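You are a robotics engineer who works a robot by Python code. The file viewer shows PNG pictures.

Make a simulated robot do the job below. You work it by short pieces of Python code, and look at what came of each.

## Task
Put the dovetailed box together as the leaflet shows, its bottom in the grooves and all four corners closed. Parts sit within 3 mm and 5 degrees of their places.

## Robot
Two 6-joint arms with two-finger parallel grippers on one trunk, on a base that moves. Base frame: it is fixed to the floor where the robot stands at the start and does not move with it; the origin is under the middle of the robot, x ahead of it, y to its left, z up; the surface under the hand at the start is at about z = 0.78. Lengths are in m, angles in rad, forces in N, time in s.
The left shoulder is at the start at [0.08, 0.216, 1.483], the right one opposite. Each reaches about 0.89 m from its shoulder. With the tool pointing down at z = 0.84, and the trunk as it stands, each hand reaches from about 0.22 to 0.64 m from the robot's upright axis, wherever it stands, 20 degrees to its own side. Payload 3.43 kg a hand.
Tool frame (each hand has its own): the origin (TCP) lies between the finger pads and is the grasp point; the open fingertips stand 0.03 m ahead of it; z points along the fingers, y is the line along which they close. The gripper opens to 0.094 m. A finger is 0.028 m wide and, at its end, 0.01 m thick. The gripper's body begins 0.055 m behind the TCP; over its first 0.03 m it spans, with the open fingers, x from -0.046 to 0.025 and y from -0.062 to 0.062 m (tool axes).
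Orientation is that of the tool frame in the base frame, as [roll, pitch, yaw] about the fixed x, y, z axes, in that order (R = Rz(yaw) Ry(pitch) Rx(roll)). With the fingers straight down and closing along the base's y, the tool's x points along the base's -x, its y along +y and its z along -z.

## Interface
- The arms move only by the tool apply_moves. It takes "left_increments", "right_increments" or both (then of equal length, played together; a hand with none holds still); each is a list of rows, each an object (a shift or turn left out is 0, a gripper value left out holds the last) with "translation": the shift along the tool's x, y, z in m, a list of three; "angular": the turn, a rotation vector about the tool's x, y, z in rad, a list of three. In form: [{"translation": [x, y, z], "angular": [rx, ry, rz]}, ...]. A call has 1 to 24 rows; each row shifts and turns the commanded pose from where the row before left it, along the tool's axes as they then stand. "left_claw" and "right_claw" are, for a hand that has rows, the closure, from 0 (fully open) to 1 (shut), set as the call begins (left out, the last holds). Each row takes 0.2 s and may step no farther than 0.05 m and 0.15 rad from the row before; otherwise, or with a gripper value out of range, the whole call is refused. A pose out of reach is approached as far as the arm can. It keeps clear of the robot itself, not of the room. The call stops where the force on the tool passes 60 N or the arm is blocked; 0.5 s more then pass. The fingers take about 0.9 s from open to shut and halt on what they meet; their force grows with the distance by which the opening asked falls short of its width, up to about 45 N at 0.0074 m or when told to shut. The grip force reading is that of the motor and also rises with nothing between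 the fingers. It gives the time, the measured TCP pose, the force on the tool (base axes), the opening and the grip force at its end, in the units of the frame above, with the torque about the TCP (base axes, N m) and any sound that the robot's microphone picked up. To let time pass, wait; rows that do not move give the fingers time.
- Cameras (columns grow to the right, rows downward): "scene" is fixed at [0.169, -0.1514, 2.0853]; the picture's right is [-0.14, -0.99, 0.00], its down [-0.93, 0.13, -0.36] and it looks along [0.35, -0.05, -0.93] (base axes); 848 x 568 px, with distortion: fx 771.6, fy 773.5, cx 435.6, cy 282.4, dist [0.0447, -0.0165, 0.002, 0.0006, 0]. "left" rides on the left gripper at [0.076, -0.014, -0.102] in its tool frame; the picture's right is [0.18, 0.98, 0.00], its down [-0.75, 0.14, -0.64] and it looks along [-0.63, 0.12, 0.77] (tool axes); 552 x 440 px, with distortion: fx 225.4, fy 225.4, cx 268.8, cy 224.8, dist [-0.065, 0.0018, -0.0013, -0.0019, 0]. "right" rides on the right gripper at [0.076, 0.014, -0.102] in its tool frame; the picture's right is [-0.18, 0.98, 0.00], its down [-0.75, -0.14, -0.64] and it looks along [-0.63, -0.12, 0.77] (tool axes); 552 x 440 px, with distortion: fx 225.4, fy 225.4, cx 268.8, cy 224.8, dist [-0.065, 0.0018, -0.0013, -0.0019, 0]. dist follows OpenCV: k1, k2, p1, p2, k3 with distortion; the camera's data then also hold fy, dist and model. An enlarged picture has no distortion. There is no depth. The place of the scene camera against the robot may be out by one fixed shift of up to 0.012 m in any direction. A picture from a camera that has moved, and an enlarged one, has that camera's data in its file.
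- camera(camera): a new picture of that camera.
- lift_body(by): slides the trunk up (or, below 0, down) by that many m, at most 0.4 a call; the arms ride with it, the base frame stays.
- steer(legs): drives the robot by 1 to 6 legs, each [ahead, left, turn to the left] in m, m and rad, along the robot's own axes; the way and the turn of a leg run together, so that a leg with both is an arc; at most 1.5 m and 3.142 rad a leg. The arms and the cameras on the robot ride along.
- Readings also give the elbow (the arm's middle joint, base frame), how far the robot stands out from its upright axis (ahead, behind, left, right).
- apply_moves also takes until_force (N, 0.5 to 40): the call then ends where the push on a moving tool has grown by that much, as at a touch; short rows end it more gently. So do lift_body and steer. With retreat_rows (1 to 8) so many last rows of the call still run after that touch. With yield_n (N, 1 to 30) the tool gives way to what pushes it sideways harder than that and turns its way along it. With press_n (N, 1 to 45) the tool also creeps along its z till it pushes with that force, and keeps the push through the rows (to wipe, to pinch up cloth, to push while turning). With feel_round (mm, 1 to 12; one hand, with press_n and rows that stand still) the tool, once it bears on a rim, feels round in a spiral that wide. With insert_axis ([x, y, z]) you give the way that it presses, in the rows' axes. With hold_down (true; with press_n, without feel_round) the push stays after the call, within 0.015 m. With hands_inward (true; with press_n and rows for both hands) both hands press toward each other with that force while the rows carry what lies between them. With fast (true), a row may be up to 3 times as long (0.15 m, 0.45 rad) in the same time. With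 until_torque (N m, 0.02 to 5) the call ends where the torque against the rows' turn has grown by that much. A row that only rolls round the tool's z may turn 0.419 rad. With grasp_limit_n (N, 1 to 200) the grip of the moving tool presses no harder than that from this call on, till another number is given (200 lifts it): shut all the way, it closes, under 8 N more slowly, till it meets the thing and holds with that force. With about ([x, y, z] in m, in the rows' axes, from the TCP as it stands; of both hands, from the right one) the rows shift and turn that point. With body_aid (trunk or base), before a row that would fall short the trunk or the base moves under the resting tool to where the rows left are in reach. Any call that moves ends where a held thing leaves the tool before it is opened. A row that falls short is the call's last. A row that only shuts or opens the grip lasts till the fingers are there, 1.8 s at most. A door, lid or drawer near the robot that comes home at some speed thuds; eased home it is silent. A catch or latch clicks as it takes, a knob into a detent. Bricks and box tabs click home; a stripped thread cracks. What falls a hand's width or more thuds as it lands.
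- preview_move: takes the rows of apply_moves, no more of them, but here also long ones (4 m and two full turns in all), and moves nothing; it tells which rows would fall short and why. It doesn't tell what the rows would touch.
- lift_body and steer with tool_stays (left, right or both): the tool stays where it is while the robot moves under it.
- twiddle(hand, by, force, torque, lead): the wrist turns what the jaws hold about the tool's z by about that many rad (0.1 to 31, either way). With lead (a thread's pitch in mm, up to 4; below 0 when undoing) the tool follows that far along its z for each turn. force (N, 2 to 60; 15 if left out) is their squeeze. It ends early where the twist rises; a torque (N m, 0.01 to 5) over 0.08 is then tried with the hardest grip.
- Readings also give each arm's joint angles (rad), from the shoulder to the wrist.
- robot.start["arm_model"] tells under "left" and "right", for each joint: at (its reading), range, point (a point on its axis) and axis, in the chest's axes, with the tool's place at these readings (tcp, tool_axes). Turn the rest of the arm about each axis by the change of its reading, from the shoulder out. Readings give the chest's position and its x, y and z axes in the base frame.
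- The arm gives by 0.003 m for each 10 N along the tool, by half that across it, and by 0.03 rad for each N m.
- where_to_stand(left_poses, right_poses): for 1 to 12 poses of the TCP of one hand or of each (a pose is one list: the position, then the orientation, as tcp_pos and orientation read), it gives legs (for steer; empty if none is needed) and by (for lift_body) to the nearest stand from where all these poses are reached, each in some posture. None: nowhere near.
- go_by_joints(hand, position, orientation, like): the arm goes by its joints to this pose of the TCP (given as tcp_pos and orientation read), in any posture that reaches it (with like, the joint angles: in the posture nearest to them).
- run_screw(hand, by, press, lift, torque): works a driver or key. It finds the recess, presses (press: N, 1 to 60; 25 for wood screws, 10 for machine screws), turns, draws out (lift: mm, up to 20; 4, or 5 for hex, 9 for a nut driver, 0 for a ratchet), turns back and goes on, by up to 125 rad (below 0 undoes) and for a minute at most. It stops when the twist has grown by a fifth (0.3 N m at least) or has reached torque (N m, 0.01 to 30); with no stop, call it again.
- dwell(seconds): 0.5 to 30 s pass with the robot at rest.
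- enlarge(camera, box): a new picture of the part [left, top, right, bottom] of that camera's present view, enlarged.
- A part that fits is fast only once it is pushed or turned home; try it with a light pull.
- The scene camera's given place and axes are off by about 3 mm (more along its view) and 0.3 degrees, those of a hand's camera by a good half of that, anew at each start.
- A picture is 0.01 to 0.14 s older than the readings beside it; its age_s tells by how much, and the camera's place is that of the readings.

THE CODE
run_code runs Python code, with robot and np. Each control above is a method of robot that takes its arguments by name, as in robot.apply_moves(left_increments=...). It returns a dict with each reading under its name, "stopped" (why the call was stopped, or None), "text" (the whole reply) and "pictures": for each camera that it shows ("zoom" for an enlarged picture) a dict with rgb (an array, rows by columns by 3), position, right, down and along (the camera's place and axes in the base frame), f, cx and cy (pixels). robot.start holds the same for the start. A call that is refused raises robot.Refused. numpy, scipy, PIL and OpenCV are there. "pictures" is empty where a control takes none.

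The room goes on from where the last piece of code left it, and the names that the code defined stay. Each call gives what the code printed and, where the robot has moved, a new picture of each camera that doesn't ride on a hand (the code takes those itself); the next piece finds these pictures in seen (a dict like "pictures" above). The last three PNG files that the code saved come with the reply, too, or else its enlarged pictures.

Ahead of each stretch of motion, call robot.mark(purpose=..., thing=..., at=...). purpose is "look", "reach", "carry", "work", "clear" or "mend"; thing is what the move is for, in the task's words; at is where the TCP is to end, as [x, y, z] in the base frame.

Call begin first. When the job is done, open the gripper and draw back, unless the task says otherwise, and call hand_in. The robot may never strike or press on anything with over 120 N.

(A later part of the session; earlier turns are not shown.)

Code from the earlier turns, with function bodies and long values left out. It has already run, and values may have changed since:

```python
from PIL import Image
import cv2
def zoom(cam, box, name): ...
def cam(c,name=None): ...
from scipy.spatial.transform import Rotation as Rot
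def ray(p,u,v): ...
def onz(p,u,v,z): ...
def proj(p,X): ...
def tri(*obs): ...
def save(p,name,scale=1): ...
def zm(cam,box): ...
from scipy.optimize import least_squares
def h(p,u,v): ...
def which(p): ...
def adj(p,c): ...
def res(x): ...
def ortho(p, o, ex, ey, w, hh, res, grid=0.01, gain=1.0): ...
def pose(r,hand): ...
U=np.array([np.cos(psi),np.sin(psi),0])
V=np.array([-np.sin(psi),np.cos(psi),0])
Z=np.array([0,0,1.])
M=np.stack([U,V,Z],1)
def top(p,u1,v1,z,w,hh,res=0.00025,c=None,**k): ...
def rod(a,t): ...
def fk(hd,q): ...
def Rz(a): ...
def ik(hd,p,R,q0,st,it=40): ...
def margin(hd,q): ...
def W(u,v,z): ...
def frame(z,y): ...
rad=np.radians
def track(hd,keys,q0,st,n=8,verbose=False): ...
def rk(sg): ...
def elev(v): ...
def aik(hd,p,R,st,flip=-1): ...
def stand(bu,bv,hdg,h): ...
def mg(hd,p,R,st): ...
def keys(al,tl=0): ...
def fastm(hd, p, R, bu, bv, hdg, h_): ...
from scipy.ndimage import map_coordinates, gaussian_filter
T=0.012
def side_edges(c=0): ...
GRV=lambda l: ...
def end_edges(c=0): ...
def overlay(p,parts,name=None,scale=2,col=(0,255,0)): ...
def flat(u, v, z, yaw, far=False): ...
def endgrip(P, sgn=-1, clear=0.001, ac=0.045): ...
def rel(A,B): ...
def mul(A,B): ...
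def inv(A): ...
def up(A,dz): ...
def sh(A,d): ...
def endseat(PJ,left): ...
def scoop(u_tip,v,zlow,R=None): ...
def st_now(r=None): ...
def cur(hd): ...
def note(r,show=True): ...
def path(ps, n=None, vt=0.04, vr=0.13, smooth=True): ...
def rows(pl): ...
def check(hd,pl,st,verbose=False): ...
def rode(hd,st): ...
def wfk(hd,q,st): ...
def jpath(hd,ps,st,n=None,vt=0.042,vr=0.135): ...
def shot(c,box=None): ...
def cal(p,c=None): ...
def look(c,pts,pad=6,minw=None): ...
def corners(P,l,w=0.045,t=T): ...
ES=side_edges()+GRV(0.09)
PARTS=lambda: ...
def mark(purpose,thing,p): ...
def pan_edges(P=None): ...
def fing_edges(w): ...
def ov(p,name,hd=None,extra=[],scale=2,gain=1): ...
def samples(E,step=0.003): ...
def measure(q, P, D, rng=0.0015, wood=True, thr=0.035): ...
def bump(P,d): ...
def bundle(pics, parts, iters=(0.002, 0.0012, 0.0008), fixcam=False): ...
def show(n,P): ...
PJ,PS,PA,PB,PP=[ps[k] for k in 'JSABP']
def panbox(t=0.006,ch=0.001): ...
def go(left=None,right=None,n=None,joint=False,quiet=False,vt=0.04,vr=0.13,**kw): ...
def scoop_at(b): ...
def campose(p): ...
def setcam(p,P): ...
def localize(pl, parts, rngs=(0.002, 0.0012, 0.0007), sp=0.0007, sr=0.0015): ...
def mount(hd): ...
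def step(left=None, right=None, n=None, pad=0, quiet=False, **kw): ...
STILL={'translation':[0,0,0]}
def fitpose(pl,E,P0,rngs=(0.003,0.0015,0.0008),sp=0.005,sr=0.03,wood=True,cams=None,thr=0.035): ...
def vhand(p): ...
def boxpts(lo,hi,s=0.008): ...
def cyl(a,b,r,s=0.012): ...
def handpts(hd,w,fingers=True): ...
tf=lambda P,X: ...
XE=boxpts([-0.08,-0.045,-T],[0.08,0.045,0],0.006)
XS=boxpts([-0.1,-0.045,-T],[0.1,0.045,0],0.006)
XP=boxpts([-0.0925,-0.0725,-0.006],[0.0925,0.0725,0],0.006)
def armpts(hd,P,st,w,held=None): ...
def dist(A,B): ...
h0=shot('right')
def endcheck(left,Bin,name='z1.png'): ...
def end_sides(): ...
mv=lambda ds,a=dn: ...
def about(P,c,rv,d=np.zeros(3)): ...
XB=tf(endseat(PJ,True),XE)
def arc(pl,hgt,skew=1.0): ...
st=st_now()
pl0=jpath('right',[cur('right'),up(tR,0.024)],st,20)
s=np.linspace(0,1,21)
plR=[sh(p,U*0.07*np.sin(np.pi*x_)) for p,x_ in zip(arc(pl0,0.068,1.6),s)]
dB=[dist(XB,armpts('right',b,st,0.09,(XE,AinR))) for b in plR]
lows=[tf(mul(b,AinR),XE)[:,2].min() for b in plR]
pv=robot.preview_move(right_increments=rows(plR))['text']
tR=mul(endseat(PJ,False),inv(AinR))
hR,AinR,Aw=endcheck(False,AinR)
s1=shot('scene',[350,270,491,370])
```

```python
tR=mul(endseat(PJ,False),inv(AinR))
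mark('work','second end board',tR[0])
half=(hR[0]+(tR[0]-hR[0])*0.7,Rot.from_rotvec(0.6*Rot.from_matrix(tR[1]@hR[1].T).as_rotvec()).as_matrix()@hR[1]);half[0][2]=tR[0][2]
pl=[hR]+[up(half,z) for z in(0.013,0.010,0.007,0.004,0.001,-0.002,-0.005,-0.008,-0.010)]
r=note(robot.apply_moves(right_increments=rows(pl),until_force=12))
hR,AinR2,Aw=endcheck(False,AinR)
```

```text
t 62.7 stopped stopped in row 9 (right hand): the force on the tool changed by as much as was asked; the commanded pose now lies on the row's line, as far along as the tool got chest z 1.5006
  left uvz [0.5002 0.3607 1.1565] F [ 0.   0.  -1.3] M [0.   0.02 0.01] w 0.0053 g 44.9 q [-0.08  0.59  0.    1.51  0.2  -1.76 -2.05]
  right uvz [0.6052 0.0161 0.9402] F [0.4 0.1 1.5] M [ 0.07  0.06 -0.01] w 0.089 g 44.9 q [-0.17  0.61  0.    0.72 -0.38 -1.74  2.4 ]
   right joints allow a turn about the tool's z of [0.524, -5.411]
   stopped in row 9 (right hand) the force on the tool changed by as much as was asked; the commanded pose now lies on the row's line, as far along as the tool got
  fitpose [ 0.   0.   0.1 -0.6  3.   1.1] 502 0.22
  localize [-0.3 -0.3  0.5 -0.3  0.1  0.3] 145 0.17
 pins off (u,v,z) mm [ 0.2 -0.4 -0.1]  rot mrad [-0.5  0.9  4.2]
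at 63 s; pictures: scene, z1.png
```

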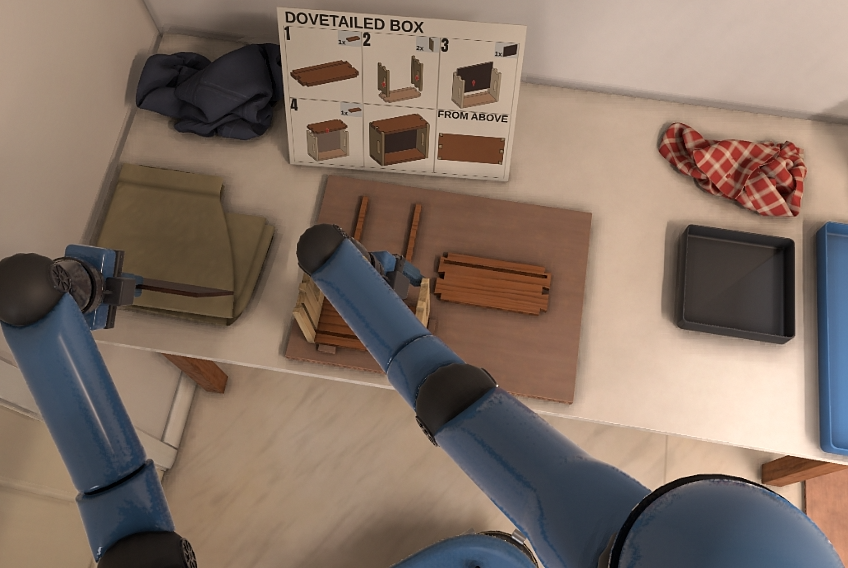

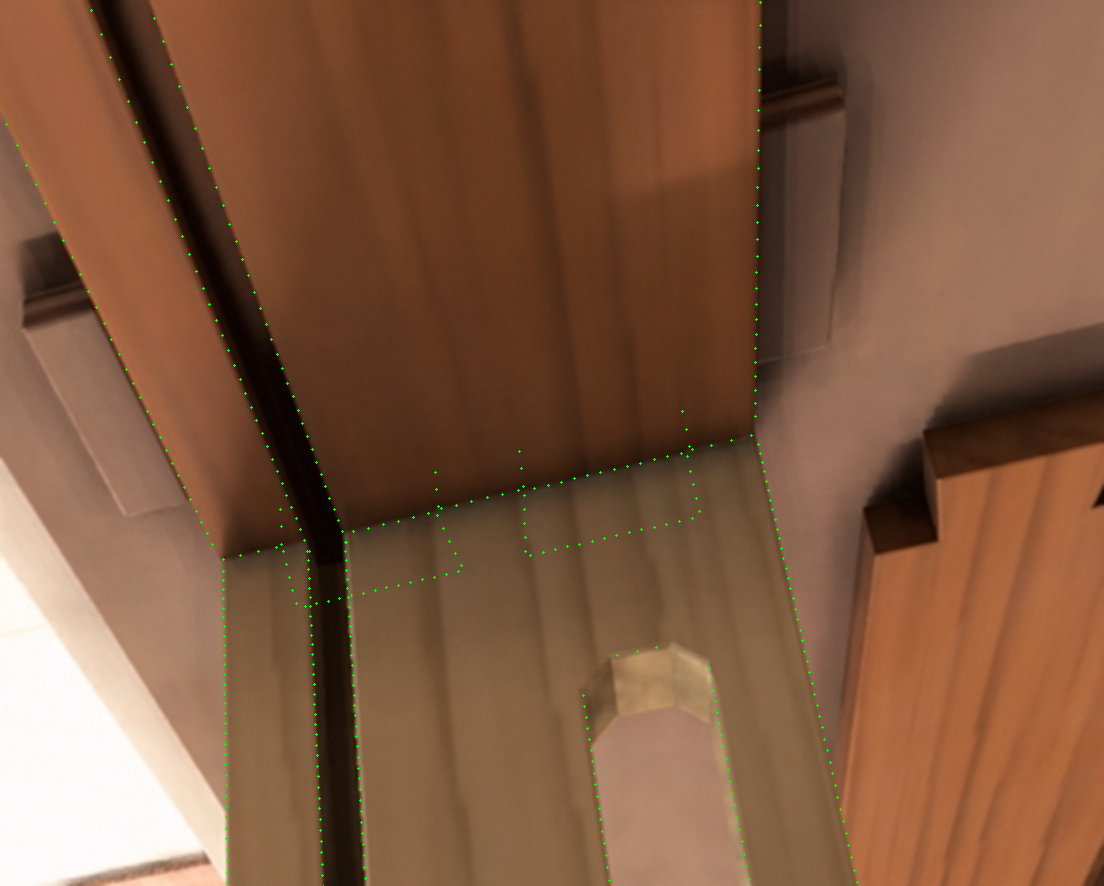

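```python
XA=tf(endseat(PJ,False),XE);XBOX=np.vstack([XA,XB,tf(PJ,XS)])
Uj=PJ[1][:,1];Vj=np.cross(Z,Uj)
PinL0=(np.array([0.0009,0.003,0.093]),np.array([[-1,0,0],[0,0,1],[0,1,0.]]))
def panseat(PJ=PJ):
    Uj=PJ[1][:,1];Vj=np.cross(Z,Uj)
    return PJ[0]+Uj*(-0.02675+0.003)+Z*0.068,np.stack([-Vj,-Z,Uj],1)*[1,1,1]
print(np.linalg.det(panseat()[1]))
Rp=np.stack([Vj,Uj,-Z],1)@PinL0[1];print(np.linalg.det(Rp),Rp.T@M)
def panseat(PJ=PJ):
    Uj=PJ[1][:,1];Vj=np.cross(Z,Uj)
    return PJ[0]+Uj*(-0.02675+0.003)+Z*0.068,np.stack([Vj,Uj,-Z],1)@PinL0[1]
tP=mul(panseat(),inv(PinL0));print(tP[0]@M)
st=st_now();c_=cur('right')
gS=endgrip(PS,ac=0.042);print(gS[0]@M)
a76=rad(76);view=(W(0.715,-0.185,1.035),frame(V*np.sin(a76)-Z*np.cos(a76),U))
q=setcam(h0,mul(view,mount('right')));print(proj(q,[W(.578,.18,.945),W(.578,0,.945),W(.578,.18,1.0)]))
back=sh(c_,V*0.032+Z*0.02)
out=(W(0.70,0.03,1.035),frame(-Z-V*0.15,U))
plR=jpath('right',[back,out,view],st,24);check('right',[c_,back],st);check('right',plR,st)
plL=jpath('left',[cur('left'),up(tP,0.162)],st,14);plL=[plL[0]]*10+plL;check('left',plL,st)
print(max(np.linalg.norm(x['angular']) for x in rows(plR)),max(np.linalg.norm(x['translation']) for x in rows(plR)))
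for a,b in zip(plL,plR):
    A_=armpts('left',a,st,0.005,(XP,PinL0));B_=armpts('right',b,st,0.094);print('LR %.3f Rbox %.3f Lbox %.3f'%(dist(A_,B_),dist(XBOX,B_),dist(XBOX,A_)),b[0]@M,a[0]@M)
```

```text
0.9999999999999998
0.9999999999999998 [[-0.0028 -1.      0.    ]
 [ 0.      0.     -1.    ]
 [ 1.     -0.0028  0.    ]]
[0.5784 0.0847 0.9704]
[ 0.7167 -0.1765  0.8262]
[[200.5013 108.873 ]
 [182.6347 168.1863]
 [188.2133  79.63  ]]
right n 1 min margins [1.65 1.45 0.56 2.5  0.27 0.56] maxstep 0.11 end [-0.21  0.71  0.6  -0.36 -1.74  2.45]
right n 24 min margins [0.99 1.46 0.62 1.59 0.23 0.58] maxstep 0.1 end [ 0.88  0.47  0.87  1.27 -1.74  1.28]
left n 24 min margins [1.24 1.36 1.04 2.66 0.13 0.95] maxstep 0.04 end [-0.63  0.81  1.07  0.   -1.88 -1.58]
0.08952815173385142 0.027845448145420226
LR 0.070 Rbox 0.022 Lbox 0.095 [0.6052 0.0481 0.9602] [0.5002 0.3607 1.1565]
LR 0.080 Rbox 0.027 Lbox 0.095 [0.6163 0.0504 0.9682] [0.5002 0.3607 1.1565]
LR 0.104 Rbox 0.033 Lbox 0.095 [0.6378 0.054  0.9856] [0.5002 0.3607 1.1565]
LR 0.129 Rbox 0.042 Lbox 0.095 [0.6582 0.0551 1.0044] [0.5002 0.3607 1.1565]
LR 0.156 Rbox 0.052 Lbox 0.095 [0.6781 0.0518 1.0236] [0.5002 0.3607 1.1565]
LR 0.186 Rbox 0.056 Lbox 0.095 [0.6958 0.0396 1.0366] [0.5002 0.3607 1.1565]
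LR 0.209 Rbox 0.046 Lbox 0.095 [0.7024 0.0181 1.0294] [0.5002 0.3607 1.1565]
LR 0.230 Rbox 0.038 Lbox 0.095 [ 0.7053 -0.0017  1.0205] [0.5002 0.3607 1.1565]
LR 0.250 Rbox 0.034 Lbox 0.095 [ 0.707  -0.0191  1.0132] [0.5002 0.3607 1.1565]
LR 0.270 Rbox 0.032 Lbox 0.095 [ 0.7077 -0.0346  1.0075] [0.5002 0.3607 1.1565]
LR 0.290 Rbox 0.036 Lbox 0.095 [ 0.7079 -0.0484  1.0032] [0.5002 0.3607 1.1565]
LR 0.299 Rbox 0.043 Lbox 0.085 [ 0.7076 -0.0607  1.0003] [0.5062 0.3513 1.1549]
LR 0.298 Rbox 0.051 Lbox 0.065 [ 0.7073 -0.0719  0.9985] [0.5175 0.3321 1.1517]
LR 0.289 Rbox 0.059 Lbox 0.047 [ 0.7069 -0.0822  0.9979] [0.5279 0.3124 1.1489]
LR 0.275 Rbox 0.068 Lbox 0.034 [ 0.7066 -0.0919  0.9984] [0.5374 0.2921 1.1462]
LR 0.261 Rbox 0.076 Lbox 0.029 [ 0.7064 -0.1011  0.9997] [0.5459 0.2715 1.1438]
LR 0.248 Rbox 0.085 Lbox 0.025 [ 0.7066 -0.1101  1.002 ] [0.5535 0.2504 1.1416]
LR 0.235 Rbox 0.094 Lbox 0.021 [ 0.707  -0.119   1.0049] [0.5601 0.229  1.1396]
LR 0.222 Rbox 0.103 Lbox 0.017 [ 0.7076 -0.128   1.0085] [0.5656 0.2073 1.1378]
LR 0.209 Rbox 0.113 Lbox 0.014 [ 0.7086 -0.1373  1.0127] [0.5702 0.1853 1.1363]
LR 0.197 Rbox 0.123 Lbox 0.012 [ 0.7097 -0.1469  1.0172] [0.5738 0.1631 1.135 ]
LR 0.186 Rbox 0.133 Lbox 0.010 [ 0.7111 -0.157   1.0221] [0.5764 0.1408 1.134 ]
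LR 0.176 Rbox 0.142 Lbox 0.009 [ 0.7126 -0.1677  1.0272] [0.5779 0.1184 1.1332]
LR 0.168 Rbox 0.151 Lbox 0.009 [ 0.7142 -0.1791  1.0324] [0.5785 0.0959 1.1326]
LR 0.164 Rbox 0.156 Lbox 0.010 [ 0.715 -0.185  1.035] [0.5784 0.0847 1.1324]
at 63 s; pictures: none, as the robot has not moved
```

```python
def pan_sil():
    E=[]
    for c,i in((0,0.001),(-0.001,0),(-0.0048,0),(-0.0058,0.001)):
        E+=[((-0.09,s*(0.0725-i),c),(0.09,s*(0.0725-i),c)) for s in(1,-1)]+[((s*(0.0925-i),-0.07,c),(s*(0.0925-i),0.07,c)) for s in(1,-1)]
    return E
n1=shot('left',[220,0,360,200]);q=setcam(n1,mount('left'));q['rgb']=np.clip(q['rgb']*1.8,0,255).astype(np.uint8)
overlay(q,[(pan_sil(),PinL0)],'z1.png')
s1=shot('scene',[100,245,241,340]);overlay(cal(s1),[(pan_sil(),mul(vhand(n1),PinL0))],'z2.png',1.5);
```

```text
at 63 s; pictures: z1.png, z2.png
```

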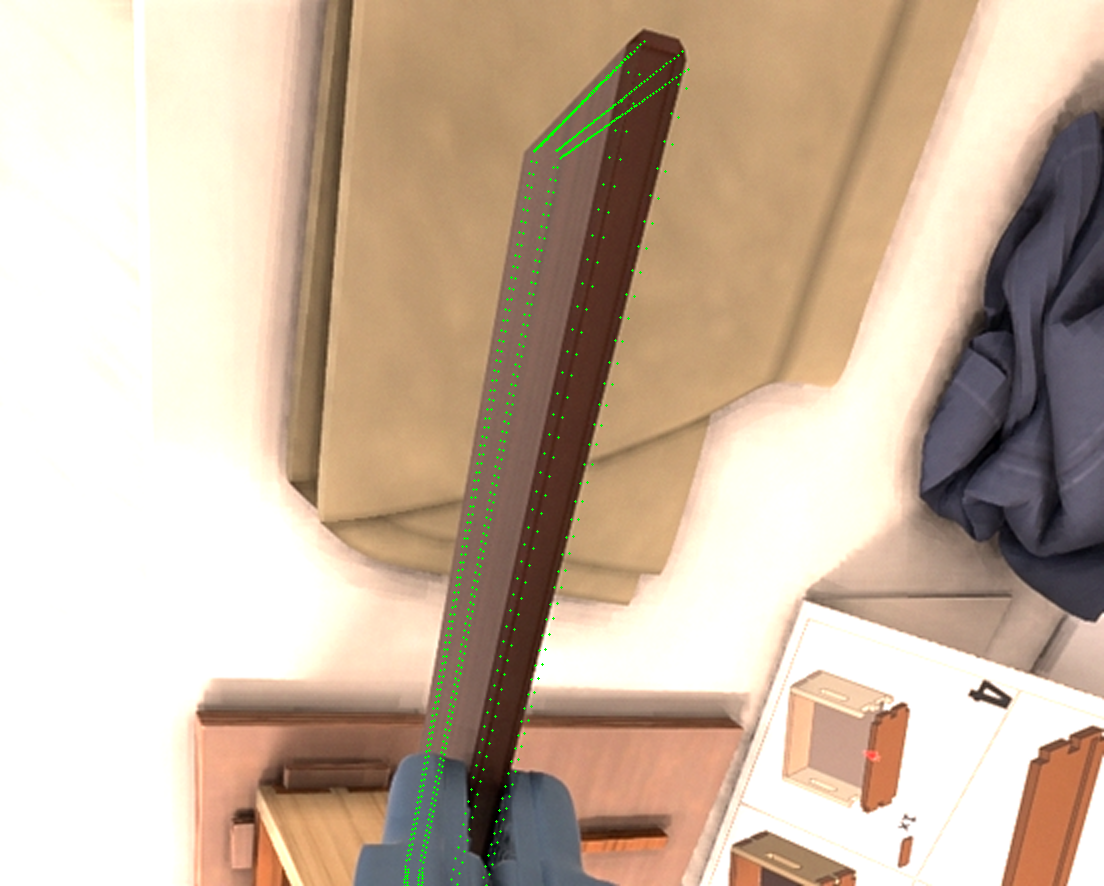

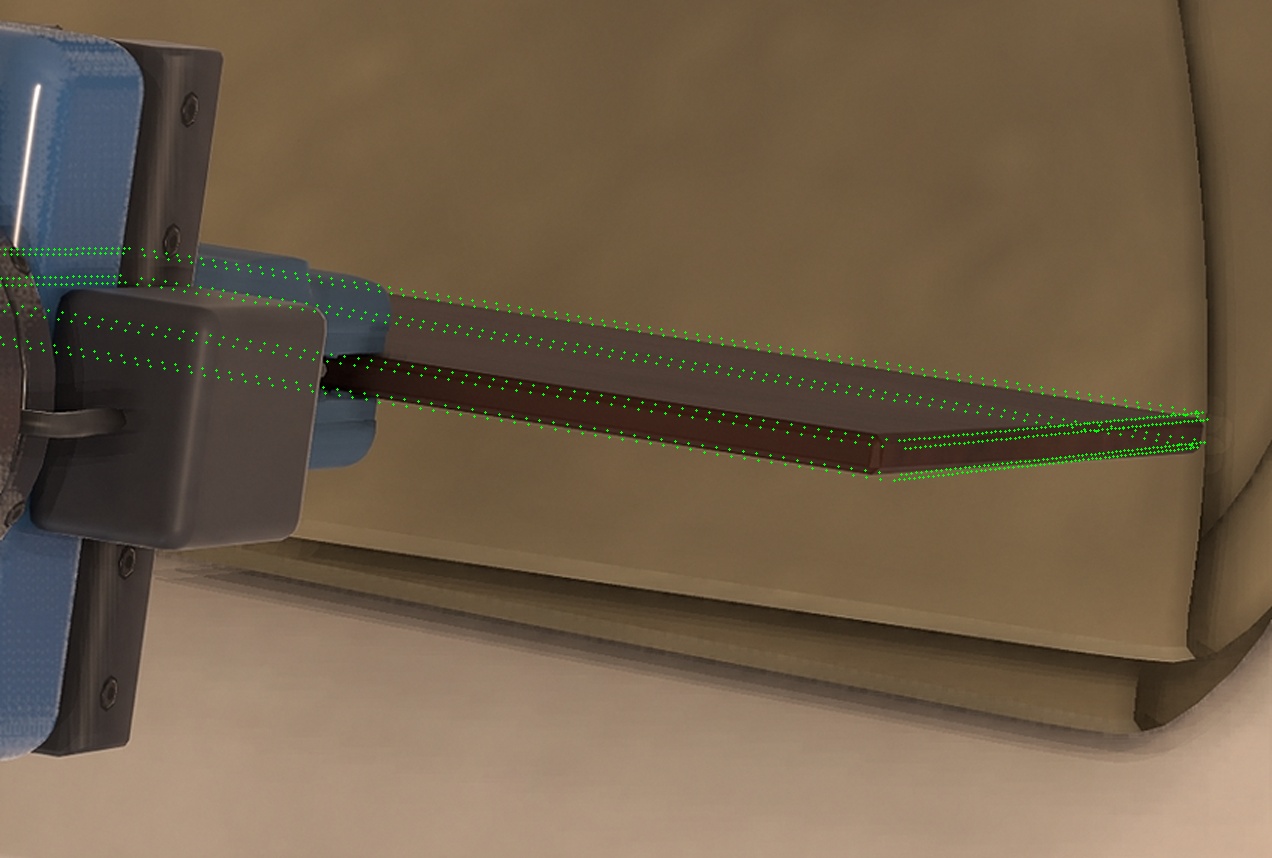

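```python
mark('clear','second end board',back[0])
r=note(robot.apply_moves(right_increments=[STILL],right_claw=0),False);print(r['right_width'],r['right_force'])
c_=cur('right');back=sh(c_,Vj*0.032+Z*0.02)
r=note(robot.apply_moves(right_increments=rows(path([c_,back],3))),False)
st=st_now()
plR=jpath('right',[cur('right'),out,view],st,22);plL=jpath('left',[cur('left'),up(tP,0.165)],st,13);plL=[plL[0]]*9+plL
mark('carry','bottom panel',plL[-1][0])
r=note(robot.apply_moves(left_increments=rows(plL),right_increments=rows(plR)))
save(shot('right'),'z1.png',2);save(shot('left'),'z2.png',2)
```

```text
0.0942 [-0.3, -0.4, 0.5]
t 69.7 stopped None chest z 1.5007
  left uvz [0.5771 0.085  1.1375] F [ 0.3 -0.9 -1. ] M [ 0.01  0.   -0.01] w 0.0053 g 45.2 q [-0.63  0.81  0.    1.08  0.   -1.89 -1.58]
  right uvz [ 0.7156 -0.1846  1.0354] F [-0.3 -0.5 -0.4] M [ 0.02 -0.02  0.01] w 0.0942 g 0.0 q [ 0.88  0.46  0.    0.88  1.28 -1.74  1.29]
   left joints allow a turn about the tool's z of [1.396, -4.538]
   right joints allow a turn about the tool's z of [1.571, -4.189]
at 70 s; pictures: scene, z1.png, z2.png
```

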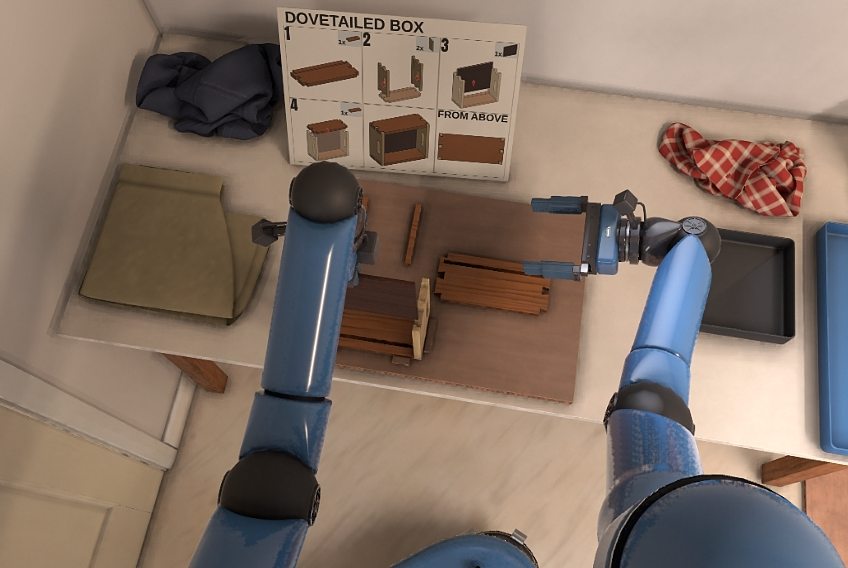

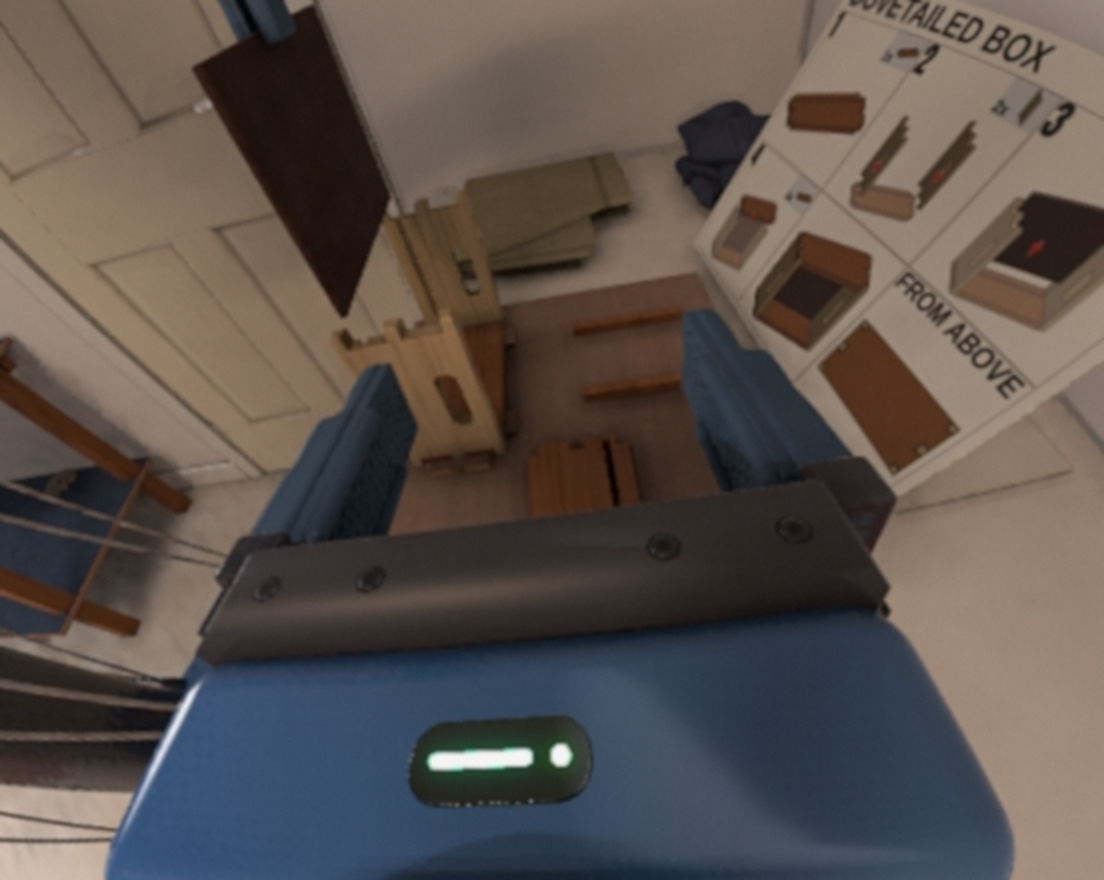

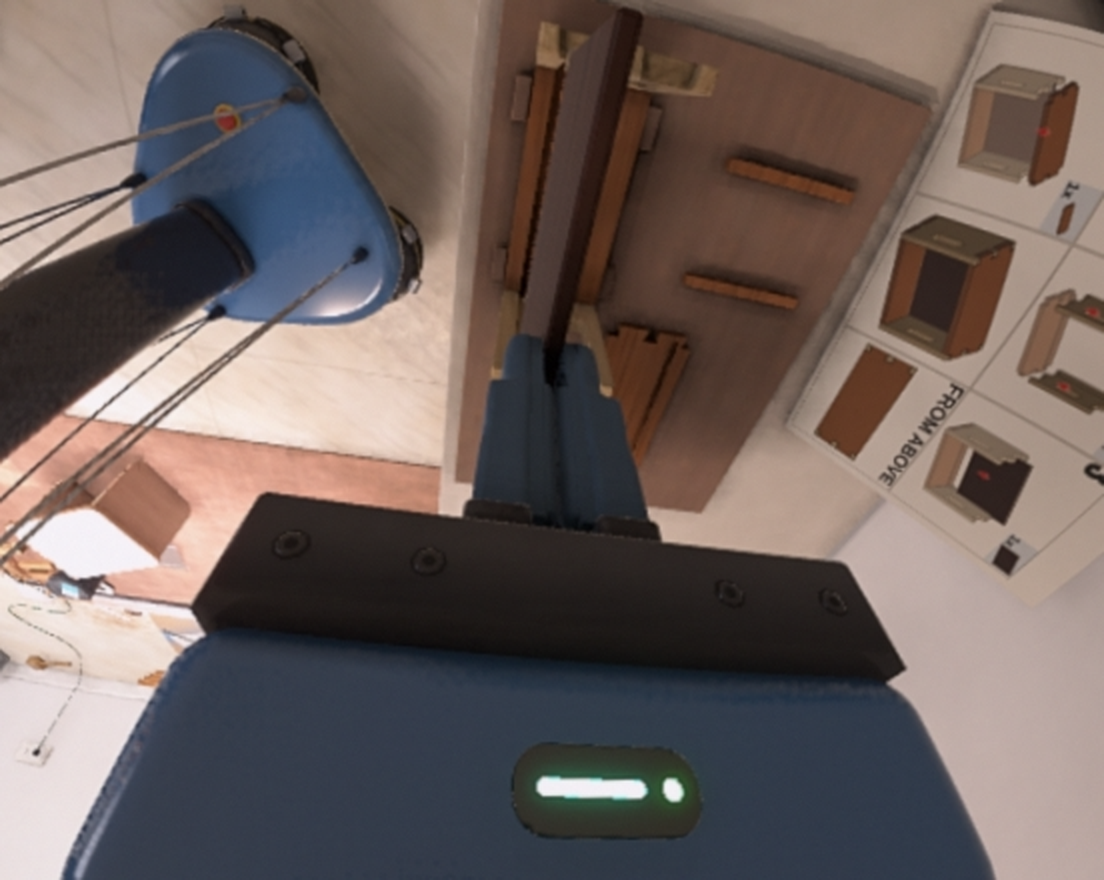

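```python
def end_top(sg):
    # top-end features of a standing end; sg = sign of local a that points up
    E=[]
    for c,hp,hm in((0,0.0345,0.0072),(-T,0.0364,0.0053)):
        E+=[((sg*0.068,0.008,c),(sg*0.068,hp-0.001,c)),((sg*0.068,-0.008,c),(sg*0.068,-0.022,c))]
        for t in(1,-1): E+=[((sg*0.069,t*hp,c),(sg*0.078,t*hp,c)),((sg*0.069,t*hm,c),(sg*0.078,t*hm,c)),((-sg*0.066,t*0.045,c),(sg*0.078,t*0.045,c))]
    E+=[((sg*0.068,b,0),(sg*0.068,b,-0.0055)) for b in(-0.030,-0.0235)]+[((sg*0.068,-0.030,-0.0055),(sg*0.068,-0.0235,-0.0055))]
    return E+GRV(0.066)
EL=endseat(PJ,True);ER=endseat(PJ,False);sL=np.sign(EL[1][2,0]);sR=np.sign(ER[1][2,0]);print(sL,sR)
def bright(q,g): q=dict(q);q['rgb']=np.clip(q['rgb']*float(g),0,255).astype(np.uint8);return q
o1=shot('right',[150,80,260,190]);o2=shot('left',[255,0,347,73]);o3=shot('scene',[340,268,481,363]);o4=shot('right',[85,0,260,175])
Pw=mul(vhand(o2),PinL0);print((Pw[0]-panseat()[0])@M,Rot.from_matrix(Pw[1]@panseat()[1].T).as_rotvec()@M)
MD=lambda Pw:[(end_top(sL),EL),(end_top(sR),ER),(pan_sil(),Pw)]
overlay(bright(cal(o1),1.6),MD(Pw),'z1.png');overlay(bright(cal(o2),1.5),MD(Pw),'z2.png');overlay(cal(o3),MD(Pw)+[(ES,PJ)],'z3.png',1.5);
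```

```text
-1.0 1.0
[ 0.0024 -0.0025  0.1649] [-0.0015 -0.003  -0.0005]
at 70 s; pictures: z1.png, z2.png, z3.png
```

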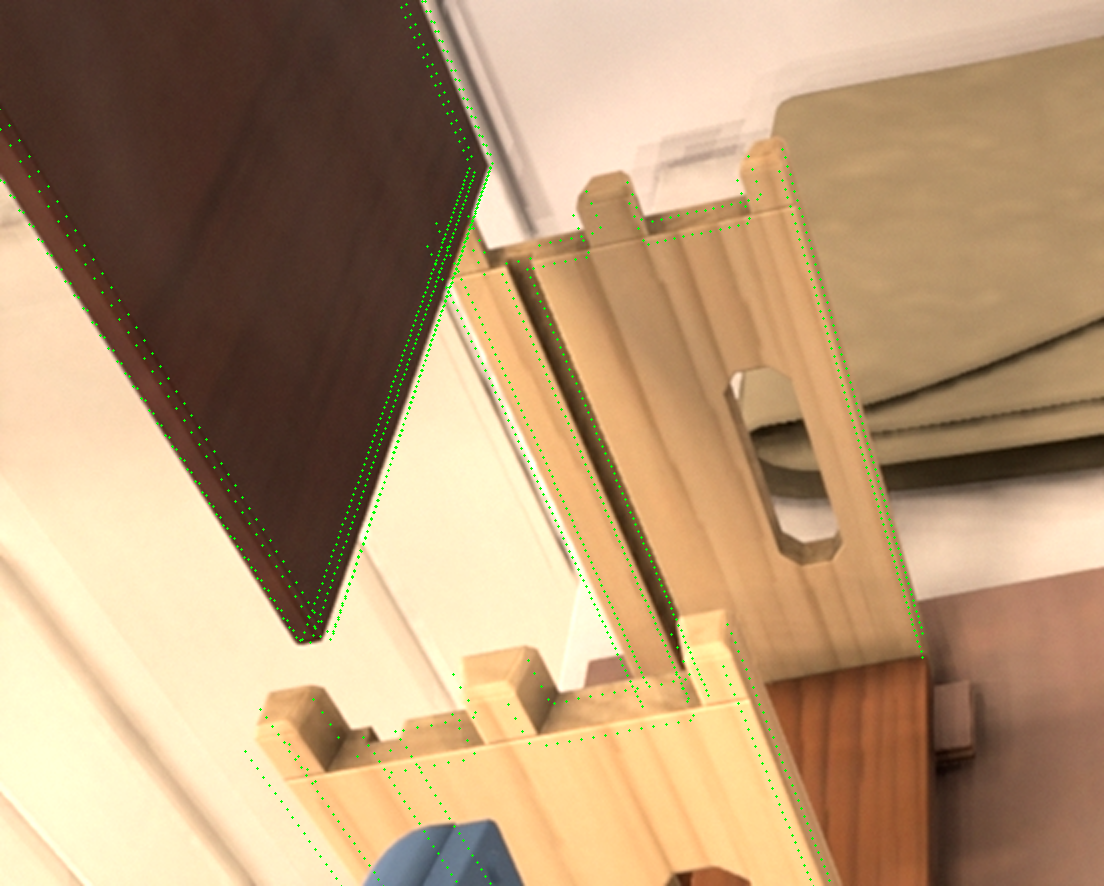

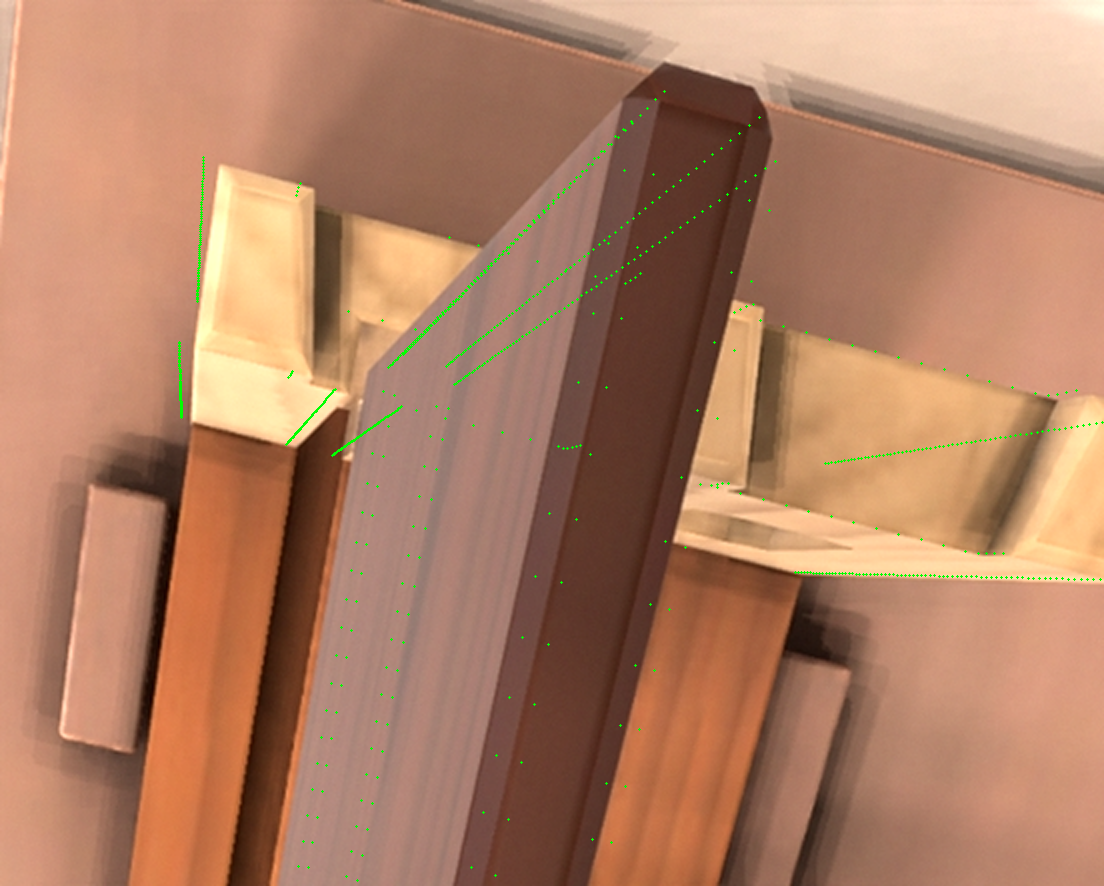

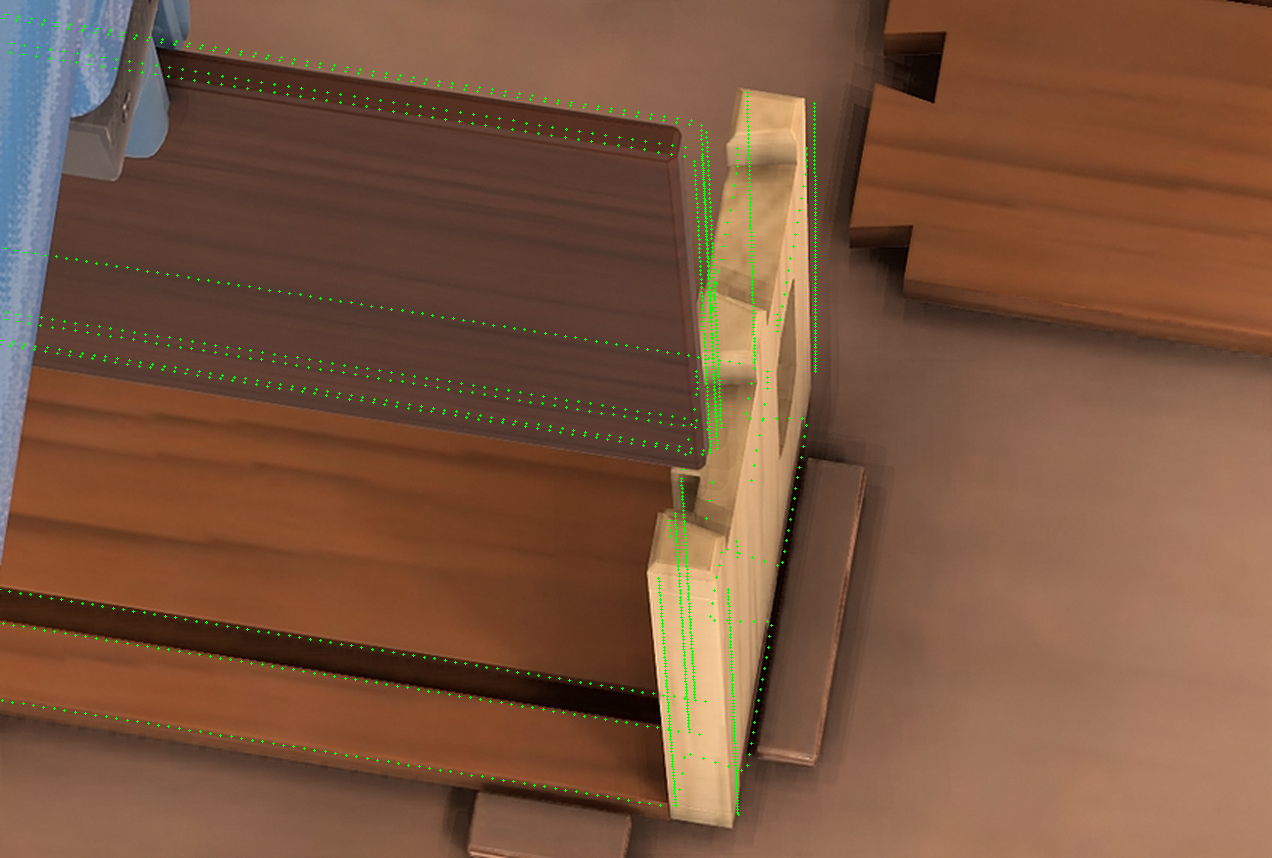

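```python
BXE=[((-0.068,-0.045,-T),(0.068,0.045,-0.0055)),((-0.068,-0.045,-T),(0.068,-0.030,0)),((-0.068,-0.0235,-T),(0.068,0.045,0)),((-0.079,-0.045,-T),(0.079,-0.0362,0)),((-0.079,0.0362,-T),(0.079,0.045,0)),((-0.079,-0.0055,-T),(0.079,0.0055,0))]
BXS=[((-0.088,-0.045,-T),(0.088,0.045,0)),((-0.1,-0.034,-T),(0.1,-0.0075,0)),((-0.1,0.0075,-T),(0.1,0.034,0))]
BXP=[((-0.0925,-0.0725,-0.0048),(0.0925,0.0725,-0.001)),((-0.0915,-0.0715,-0.0058),(0.0915,0.0715,0))]
def visible(X,c,solids,eps=0.00015):
    ok=np.ones(len(X),bool)
    for BX,P in solids:
        x=(X-P[0])@P[1];d=(c-P[0])@P[1]-x;d[np.abs(d)<1e-9]=1e-9
        for lo,hi in BX:
            t1=(np.array(lo)+eps-x)/d;t2=(np.array(hi)-eps-x)/d
            a=np.minimum(t1,t2).max(1);b=np.maximum(t1,t2).min(1)
            ok&=~((a<b)&(b>0)&(a<1))
    return ok
def full_end():
    E=end_top(1)+end_top(-1);E=list({(tuple(sorted([a,b]))) for a,b in E})
    for c in(0,-T): E+=[((-0.024,b,c),(0.024,b,c)) for b in(0.012,0.031)]
    return E
def full_side():
    E=side_edges(0)+side_edges(-T)+GRV(0.09)
    for s in(1,-1):
        for t in(1,-1): E+=[((s*a,t*b,-0.001),(s*a,t*b,-0.011)) for a,b in((0.088,0.045),(0.1,0.036),(0.1,0.0055))]
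    return E
FE=full_end();FS=full_side();FP=pan_sil()
def ovl(q,parts,name,scale=2,gain=1):
    im=cv2.resize(np.clip(q['rgb']*float(gain),0,255).astype(np.uint8),None,fx=scale,fy=scale,interpolation=cv2.INTER_CUBIC);sol=[(v['bx'],v['P']) for v in parts.values()]
    for v in parts.values():
        X=tf(v['P'],samples(v['E'],0.0015)[0]);X=X[visible(X,q['position'],sol)&((X-q['position'])@q['along']>0.02)]
        for x,y in (proj(q,X)+.5)*scale-.5:
            if abs(x)<5000 and abs(y)<5000: cv2.circle(im,(int(round(x)),int(round(y))),1,(0,255,0),-1)
    Image.fromarray(im).save(name)
def jointfit(pics,parts,rngs=(0.002,0.0012,0.0007),pts=(),cs=(0.001,0.0015),xc0=None):
    pn=list(parts);views={}
    for p in pics:
        views.setdefault(p['cam'],len(views))
        if 'lg' not in p: p['lg']=gaussian_filter(np.log(p['rgb'].astype(float)+12),(0.9,0.9,0))
    SM={n:samples(parts[n]['E'],0.002) for n in pn};k=6*len(views);x=np.zeros(k+6*len(pn))
    if xc0 is not None: x[:k]=xc0
    base=[cal(p) for p in pics]
    def pb(n,d):
        P=parts[n]['P'];c=parts[n].get('pivot',P[0]);return about(P,c,M@d[3:],M@d[:3])
    un=lambda x:([adj(b,x[6*views[b['cam']]:][:6]) for b in base],{n:pb(n,x[k+6*i:][:6]) for i,n in enumerate(pn)})
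    for rng in ([None] if len(pts) else [])+list(rngs):
        cams,ps=un(x);ms=[];sol=[(parts[n]['bx'],ps[n]) for n in pn]
        if rng:
          for j,q in enumerate(cams):
            for n in pn:
                P,D=SM[n];X=tf(ps[n],P);vi=visible(X,q['position'],sol);P=P[vi]
                m_=measure(q,X[vi],D[vi]@ps[n][1].T,rng,wood=False,thr=0.05)
                if len(m_)>3: ms.append((j,n,P[m_[:,0].astype(int)],m_))
        def f(x):
            cams,ps=un(x);r=[]
            for j,n,P,m_ in ms:
                e=((proj(cams[j],tf(ps[n],P))-m_[:,1:3])*m_[:,3:5]).sum(1)/np.hypot(0.6,m_[:,5]*0.00012);r.append(0.4*np.sign(e)*np.sqrt(np.log1p(e*e)))
            for j,n,P,uv in pts: r.append((proj(cams[j],tf(ps[n],np.array(P)))[0]-uv)/1.0)
            for c,v in views.items():
                w=0.03 if c=='scene' else 1;r+=[x[6*v:][:3]/(cs[0]*w),x[6*v+3:][:3]/(cs[1]*w)]
            for i,n in enumerate(pn): r.append(x[k+6*i:][:6]/np.array(parts[n]['sig']))
            return np.concatenate(r)
        s=least_squares(f,x,x_scale=1e-3,max_nfev=15);x=s.x
    cams,ps=un(x);print(' n',len(s.fun),'rms %.2f'%np.sqrt(np.mean(s.fun**2)),{c:np.round(1000*x[6*v:][:6],1) for c,v in views.items()})
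    out={n:dict(parts[n],P=ps[n]) for n in pn}
    for i,n in enumerate(pn): print('  ',n,np.round(1000*x[k+6*i:][:6],1))
    return cams,out
def mkparts(Pw=None):
    d={'J':dict(E=FS,bx=BXS,P=PJ,sig=[5e-4,5e-4,1e-4,5e-4,5e-4,3e-3]),
       'L':dict(E=FE,bx=BXE,P=EL,pivot=EL[0]-Z*0.074,sig=[5e-4,6e-4,1e-4,0.012,1e-3,5e-3]),
       'R':dict(E=FE,bx=BXE,P=ER,pivot=ER[0]-Z*0.074,sig=[5e-4,6e-4,1e-4,0.012,1e-3,5e-3])}
    if Pw is not None: d['P']=dict(E=FP,bx=BXP,P=Pw,sig=[3e-3,3e-3,2e-3,0.01,0.01,0.01])
    return d
def u2(u,v,s=2): return ((u+.5)/s-.5,(v+.5)/s-.5)
# panel local: a=-V, b=-Z (down), c=+U
pts=[(0,'P',(0.0925,0.0720,-0.0048),u2(299,643)),(0,'P',(-0.092,0.0720,-0.0005),u2(487,165)),
     (1,'P',(-0.092,0.072,-0.0052),u2(368,372)),(1,'P',(-0.0925,-0.0715,-0.0048),u2(665,63)),
     (2,'P',(0.092,0.072,-0.0053),u2(704,468,1.5)),(2,'P',(0.092,-0.072,-0.0005),u2(680,127,1.5)),
     (0,'R',(0.068,-0.045,-T),u2(290,781)),(0,'R',(0.068,0.045,-T),u2(749,700)),(0,'L',(-0.068,0.045,0),u2(795,206)),(0,'L',(-0.068,-0.030,0),u2(510,267)),
     (1,'L',(-0.078,-0.045,-T),u2(219,165)),(1,'J',(-0.088,-0.045,0),u2(191,422)),(1,'J',(-0.088,0.045,0),u2(800,573)),
     (2,'R',(0.078,-0.045,0),u2(648,574,1.5)),(2,'R',(0.078,0.045,-T),u2(805,98,1.5))]
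cams,FIT=jointfit([o1,o2,o3,o4],mkparts(Pw),rngs=(0.0008,0.0005),pts=pts)
ovl(cams[0],FIT,'z1.png',2,1.6);ovl(cams[1],FIT,'z2.png',2,1.5);ovl(cams[2],FIT,'z3.png',1.5)
def panreport(F):
    o=[]
    for n,sa,sg in(('L',-1,sL),('R',1,sR)):
        g=tf(F[n]['P'],np.array([sg*0.068,-0.02675,-0.0055]));c=tf(F['P']['P'],np.array([sa*0.0925,0.0725,-0.0029]));o.append((c-g)@M);print('  corner - groove top',n,np.round(1000*o[-1],1))
    print('  panel rot',np.round(1000*Rot.from_matrix(F['P']['P'][1]@panseat()[1].T).as_rotvec()@M,1));return np.array(o)
off=panreport(FIT)
```

```text
n 4566 rms 0.31 {'right': array([-0.9, -0.3,  0.8, -3.1,  3. , -2. ]), 'left': array([-0.2,  2.9,  0.4, -2.8,  0.9, -1.8]), 'scene': array([-0., -0., -0., -0.,  0., -0.])}
   J [0.5 1.3 0.  0.1 0.  0.6]
   L [ 0.3  1.3 -0.  -3.   0.7  0.5]
   R [ 0.6  1.1  0.  -5.4  0.1 -3.5]
   P [ -2.    2.3  -1.1 -12.7  10.4  -0.7]
  corner - groove top L [-0.3 -3.9 22.1]
  corner - groove top R [-0.8 -2.2 24.6]
  panel rot [-14.2   7.4  -1.2]
at 70 s; pictures: z1.png, z2.png, z3.png
```

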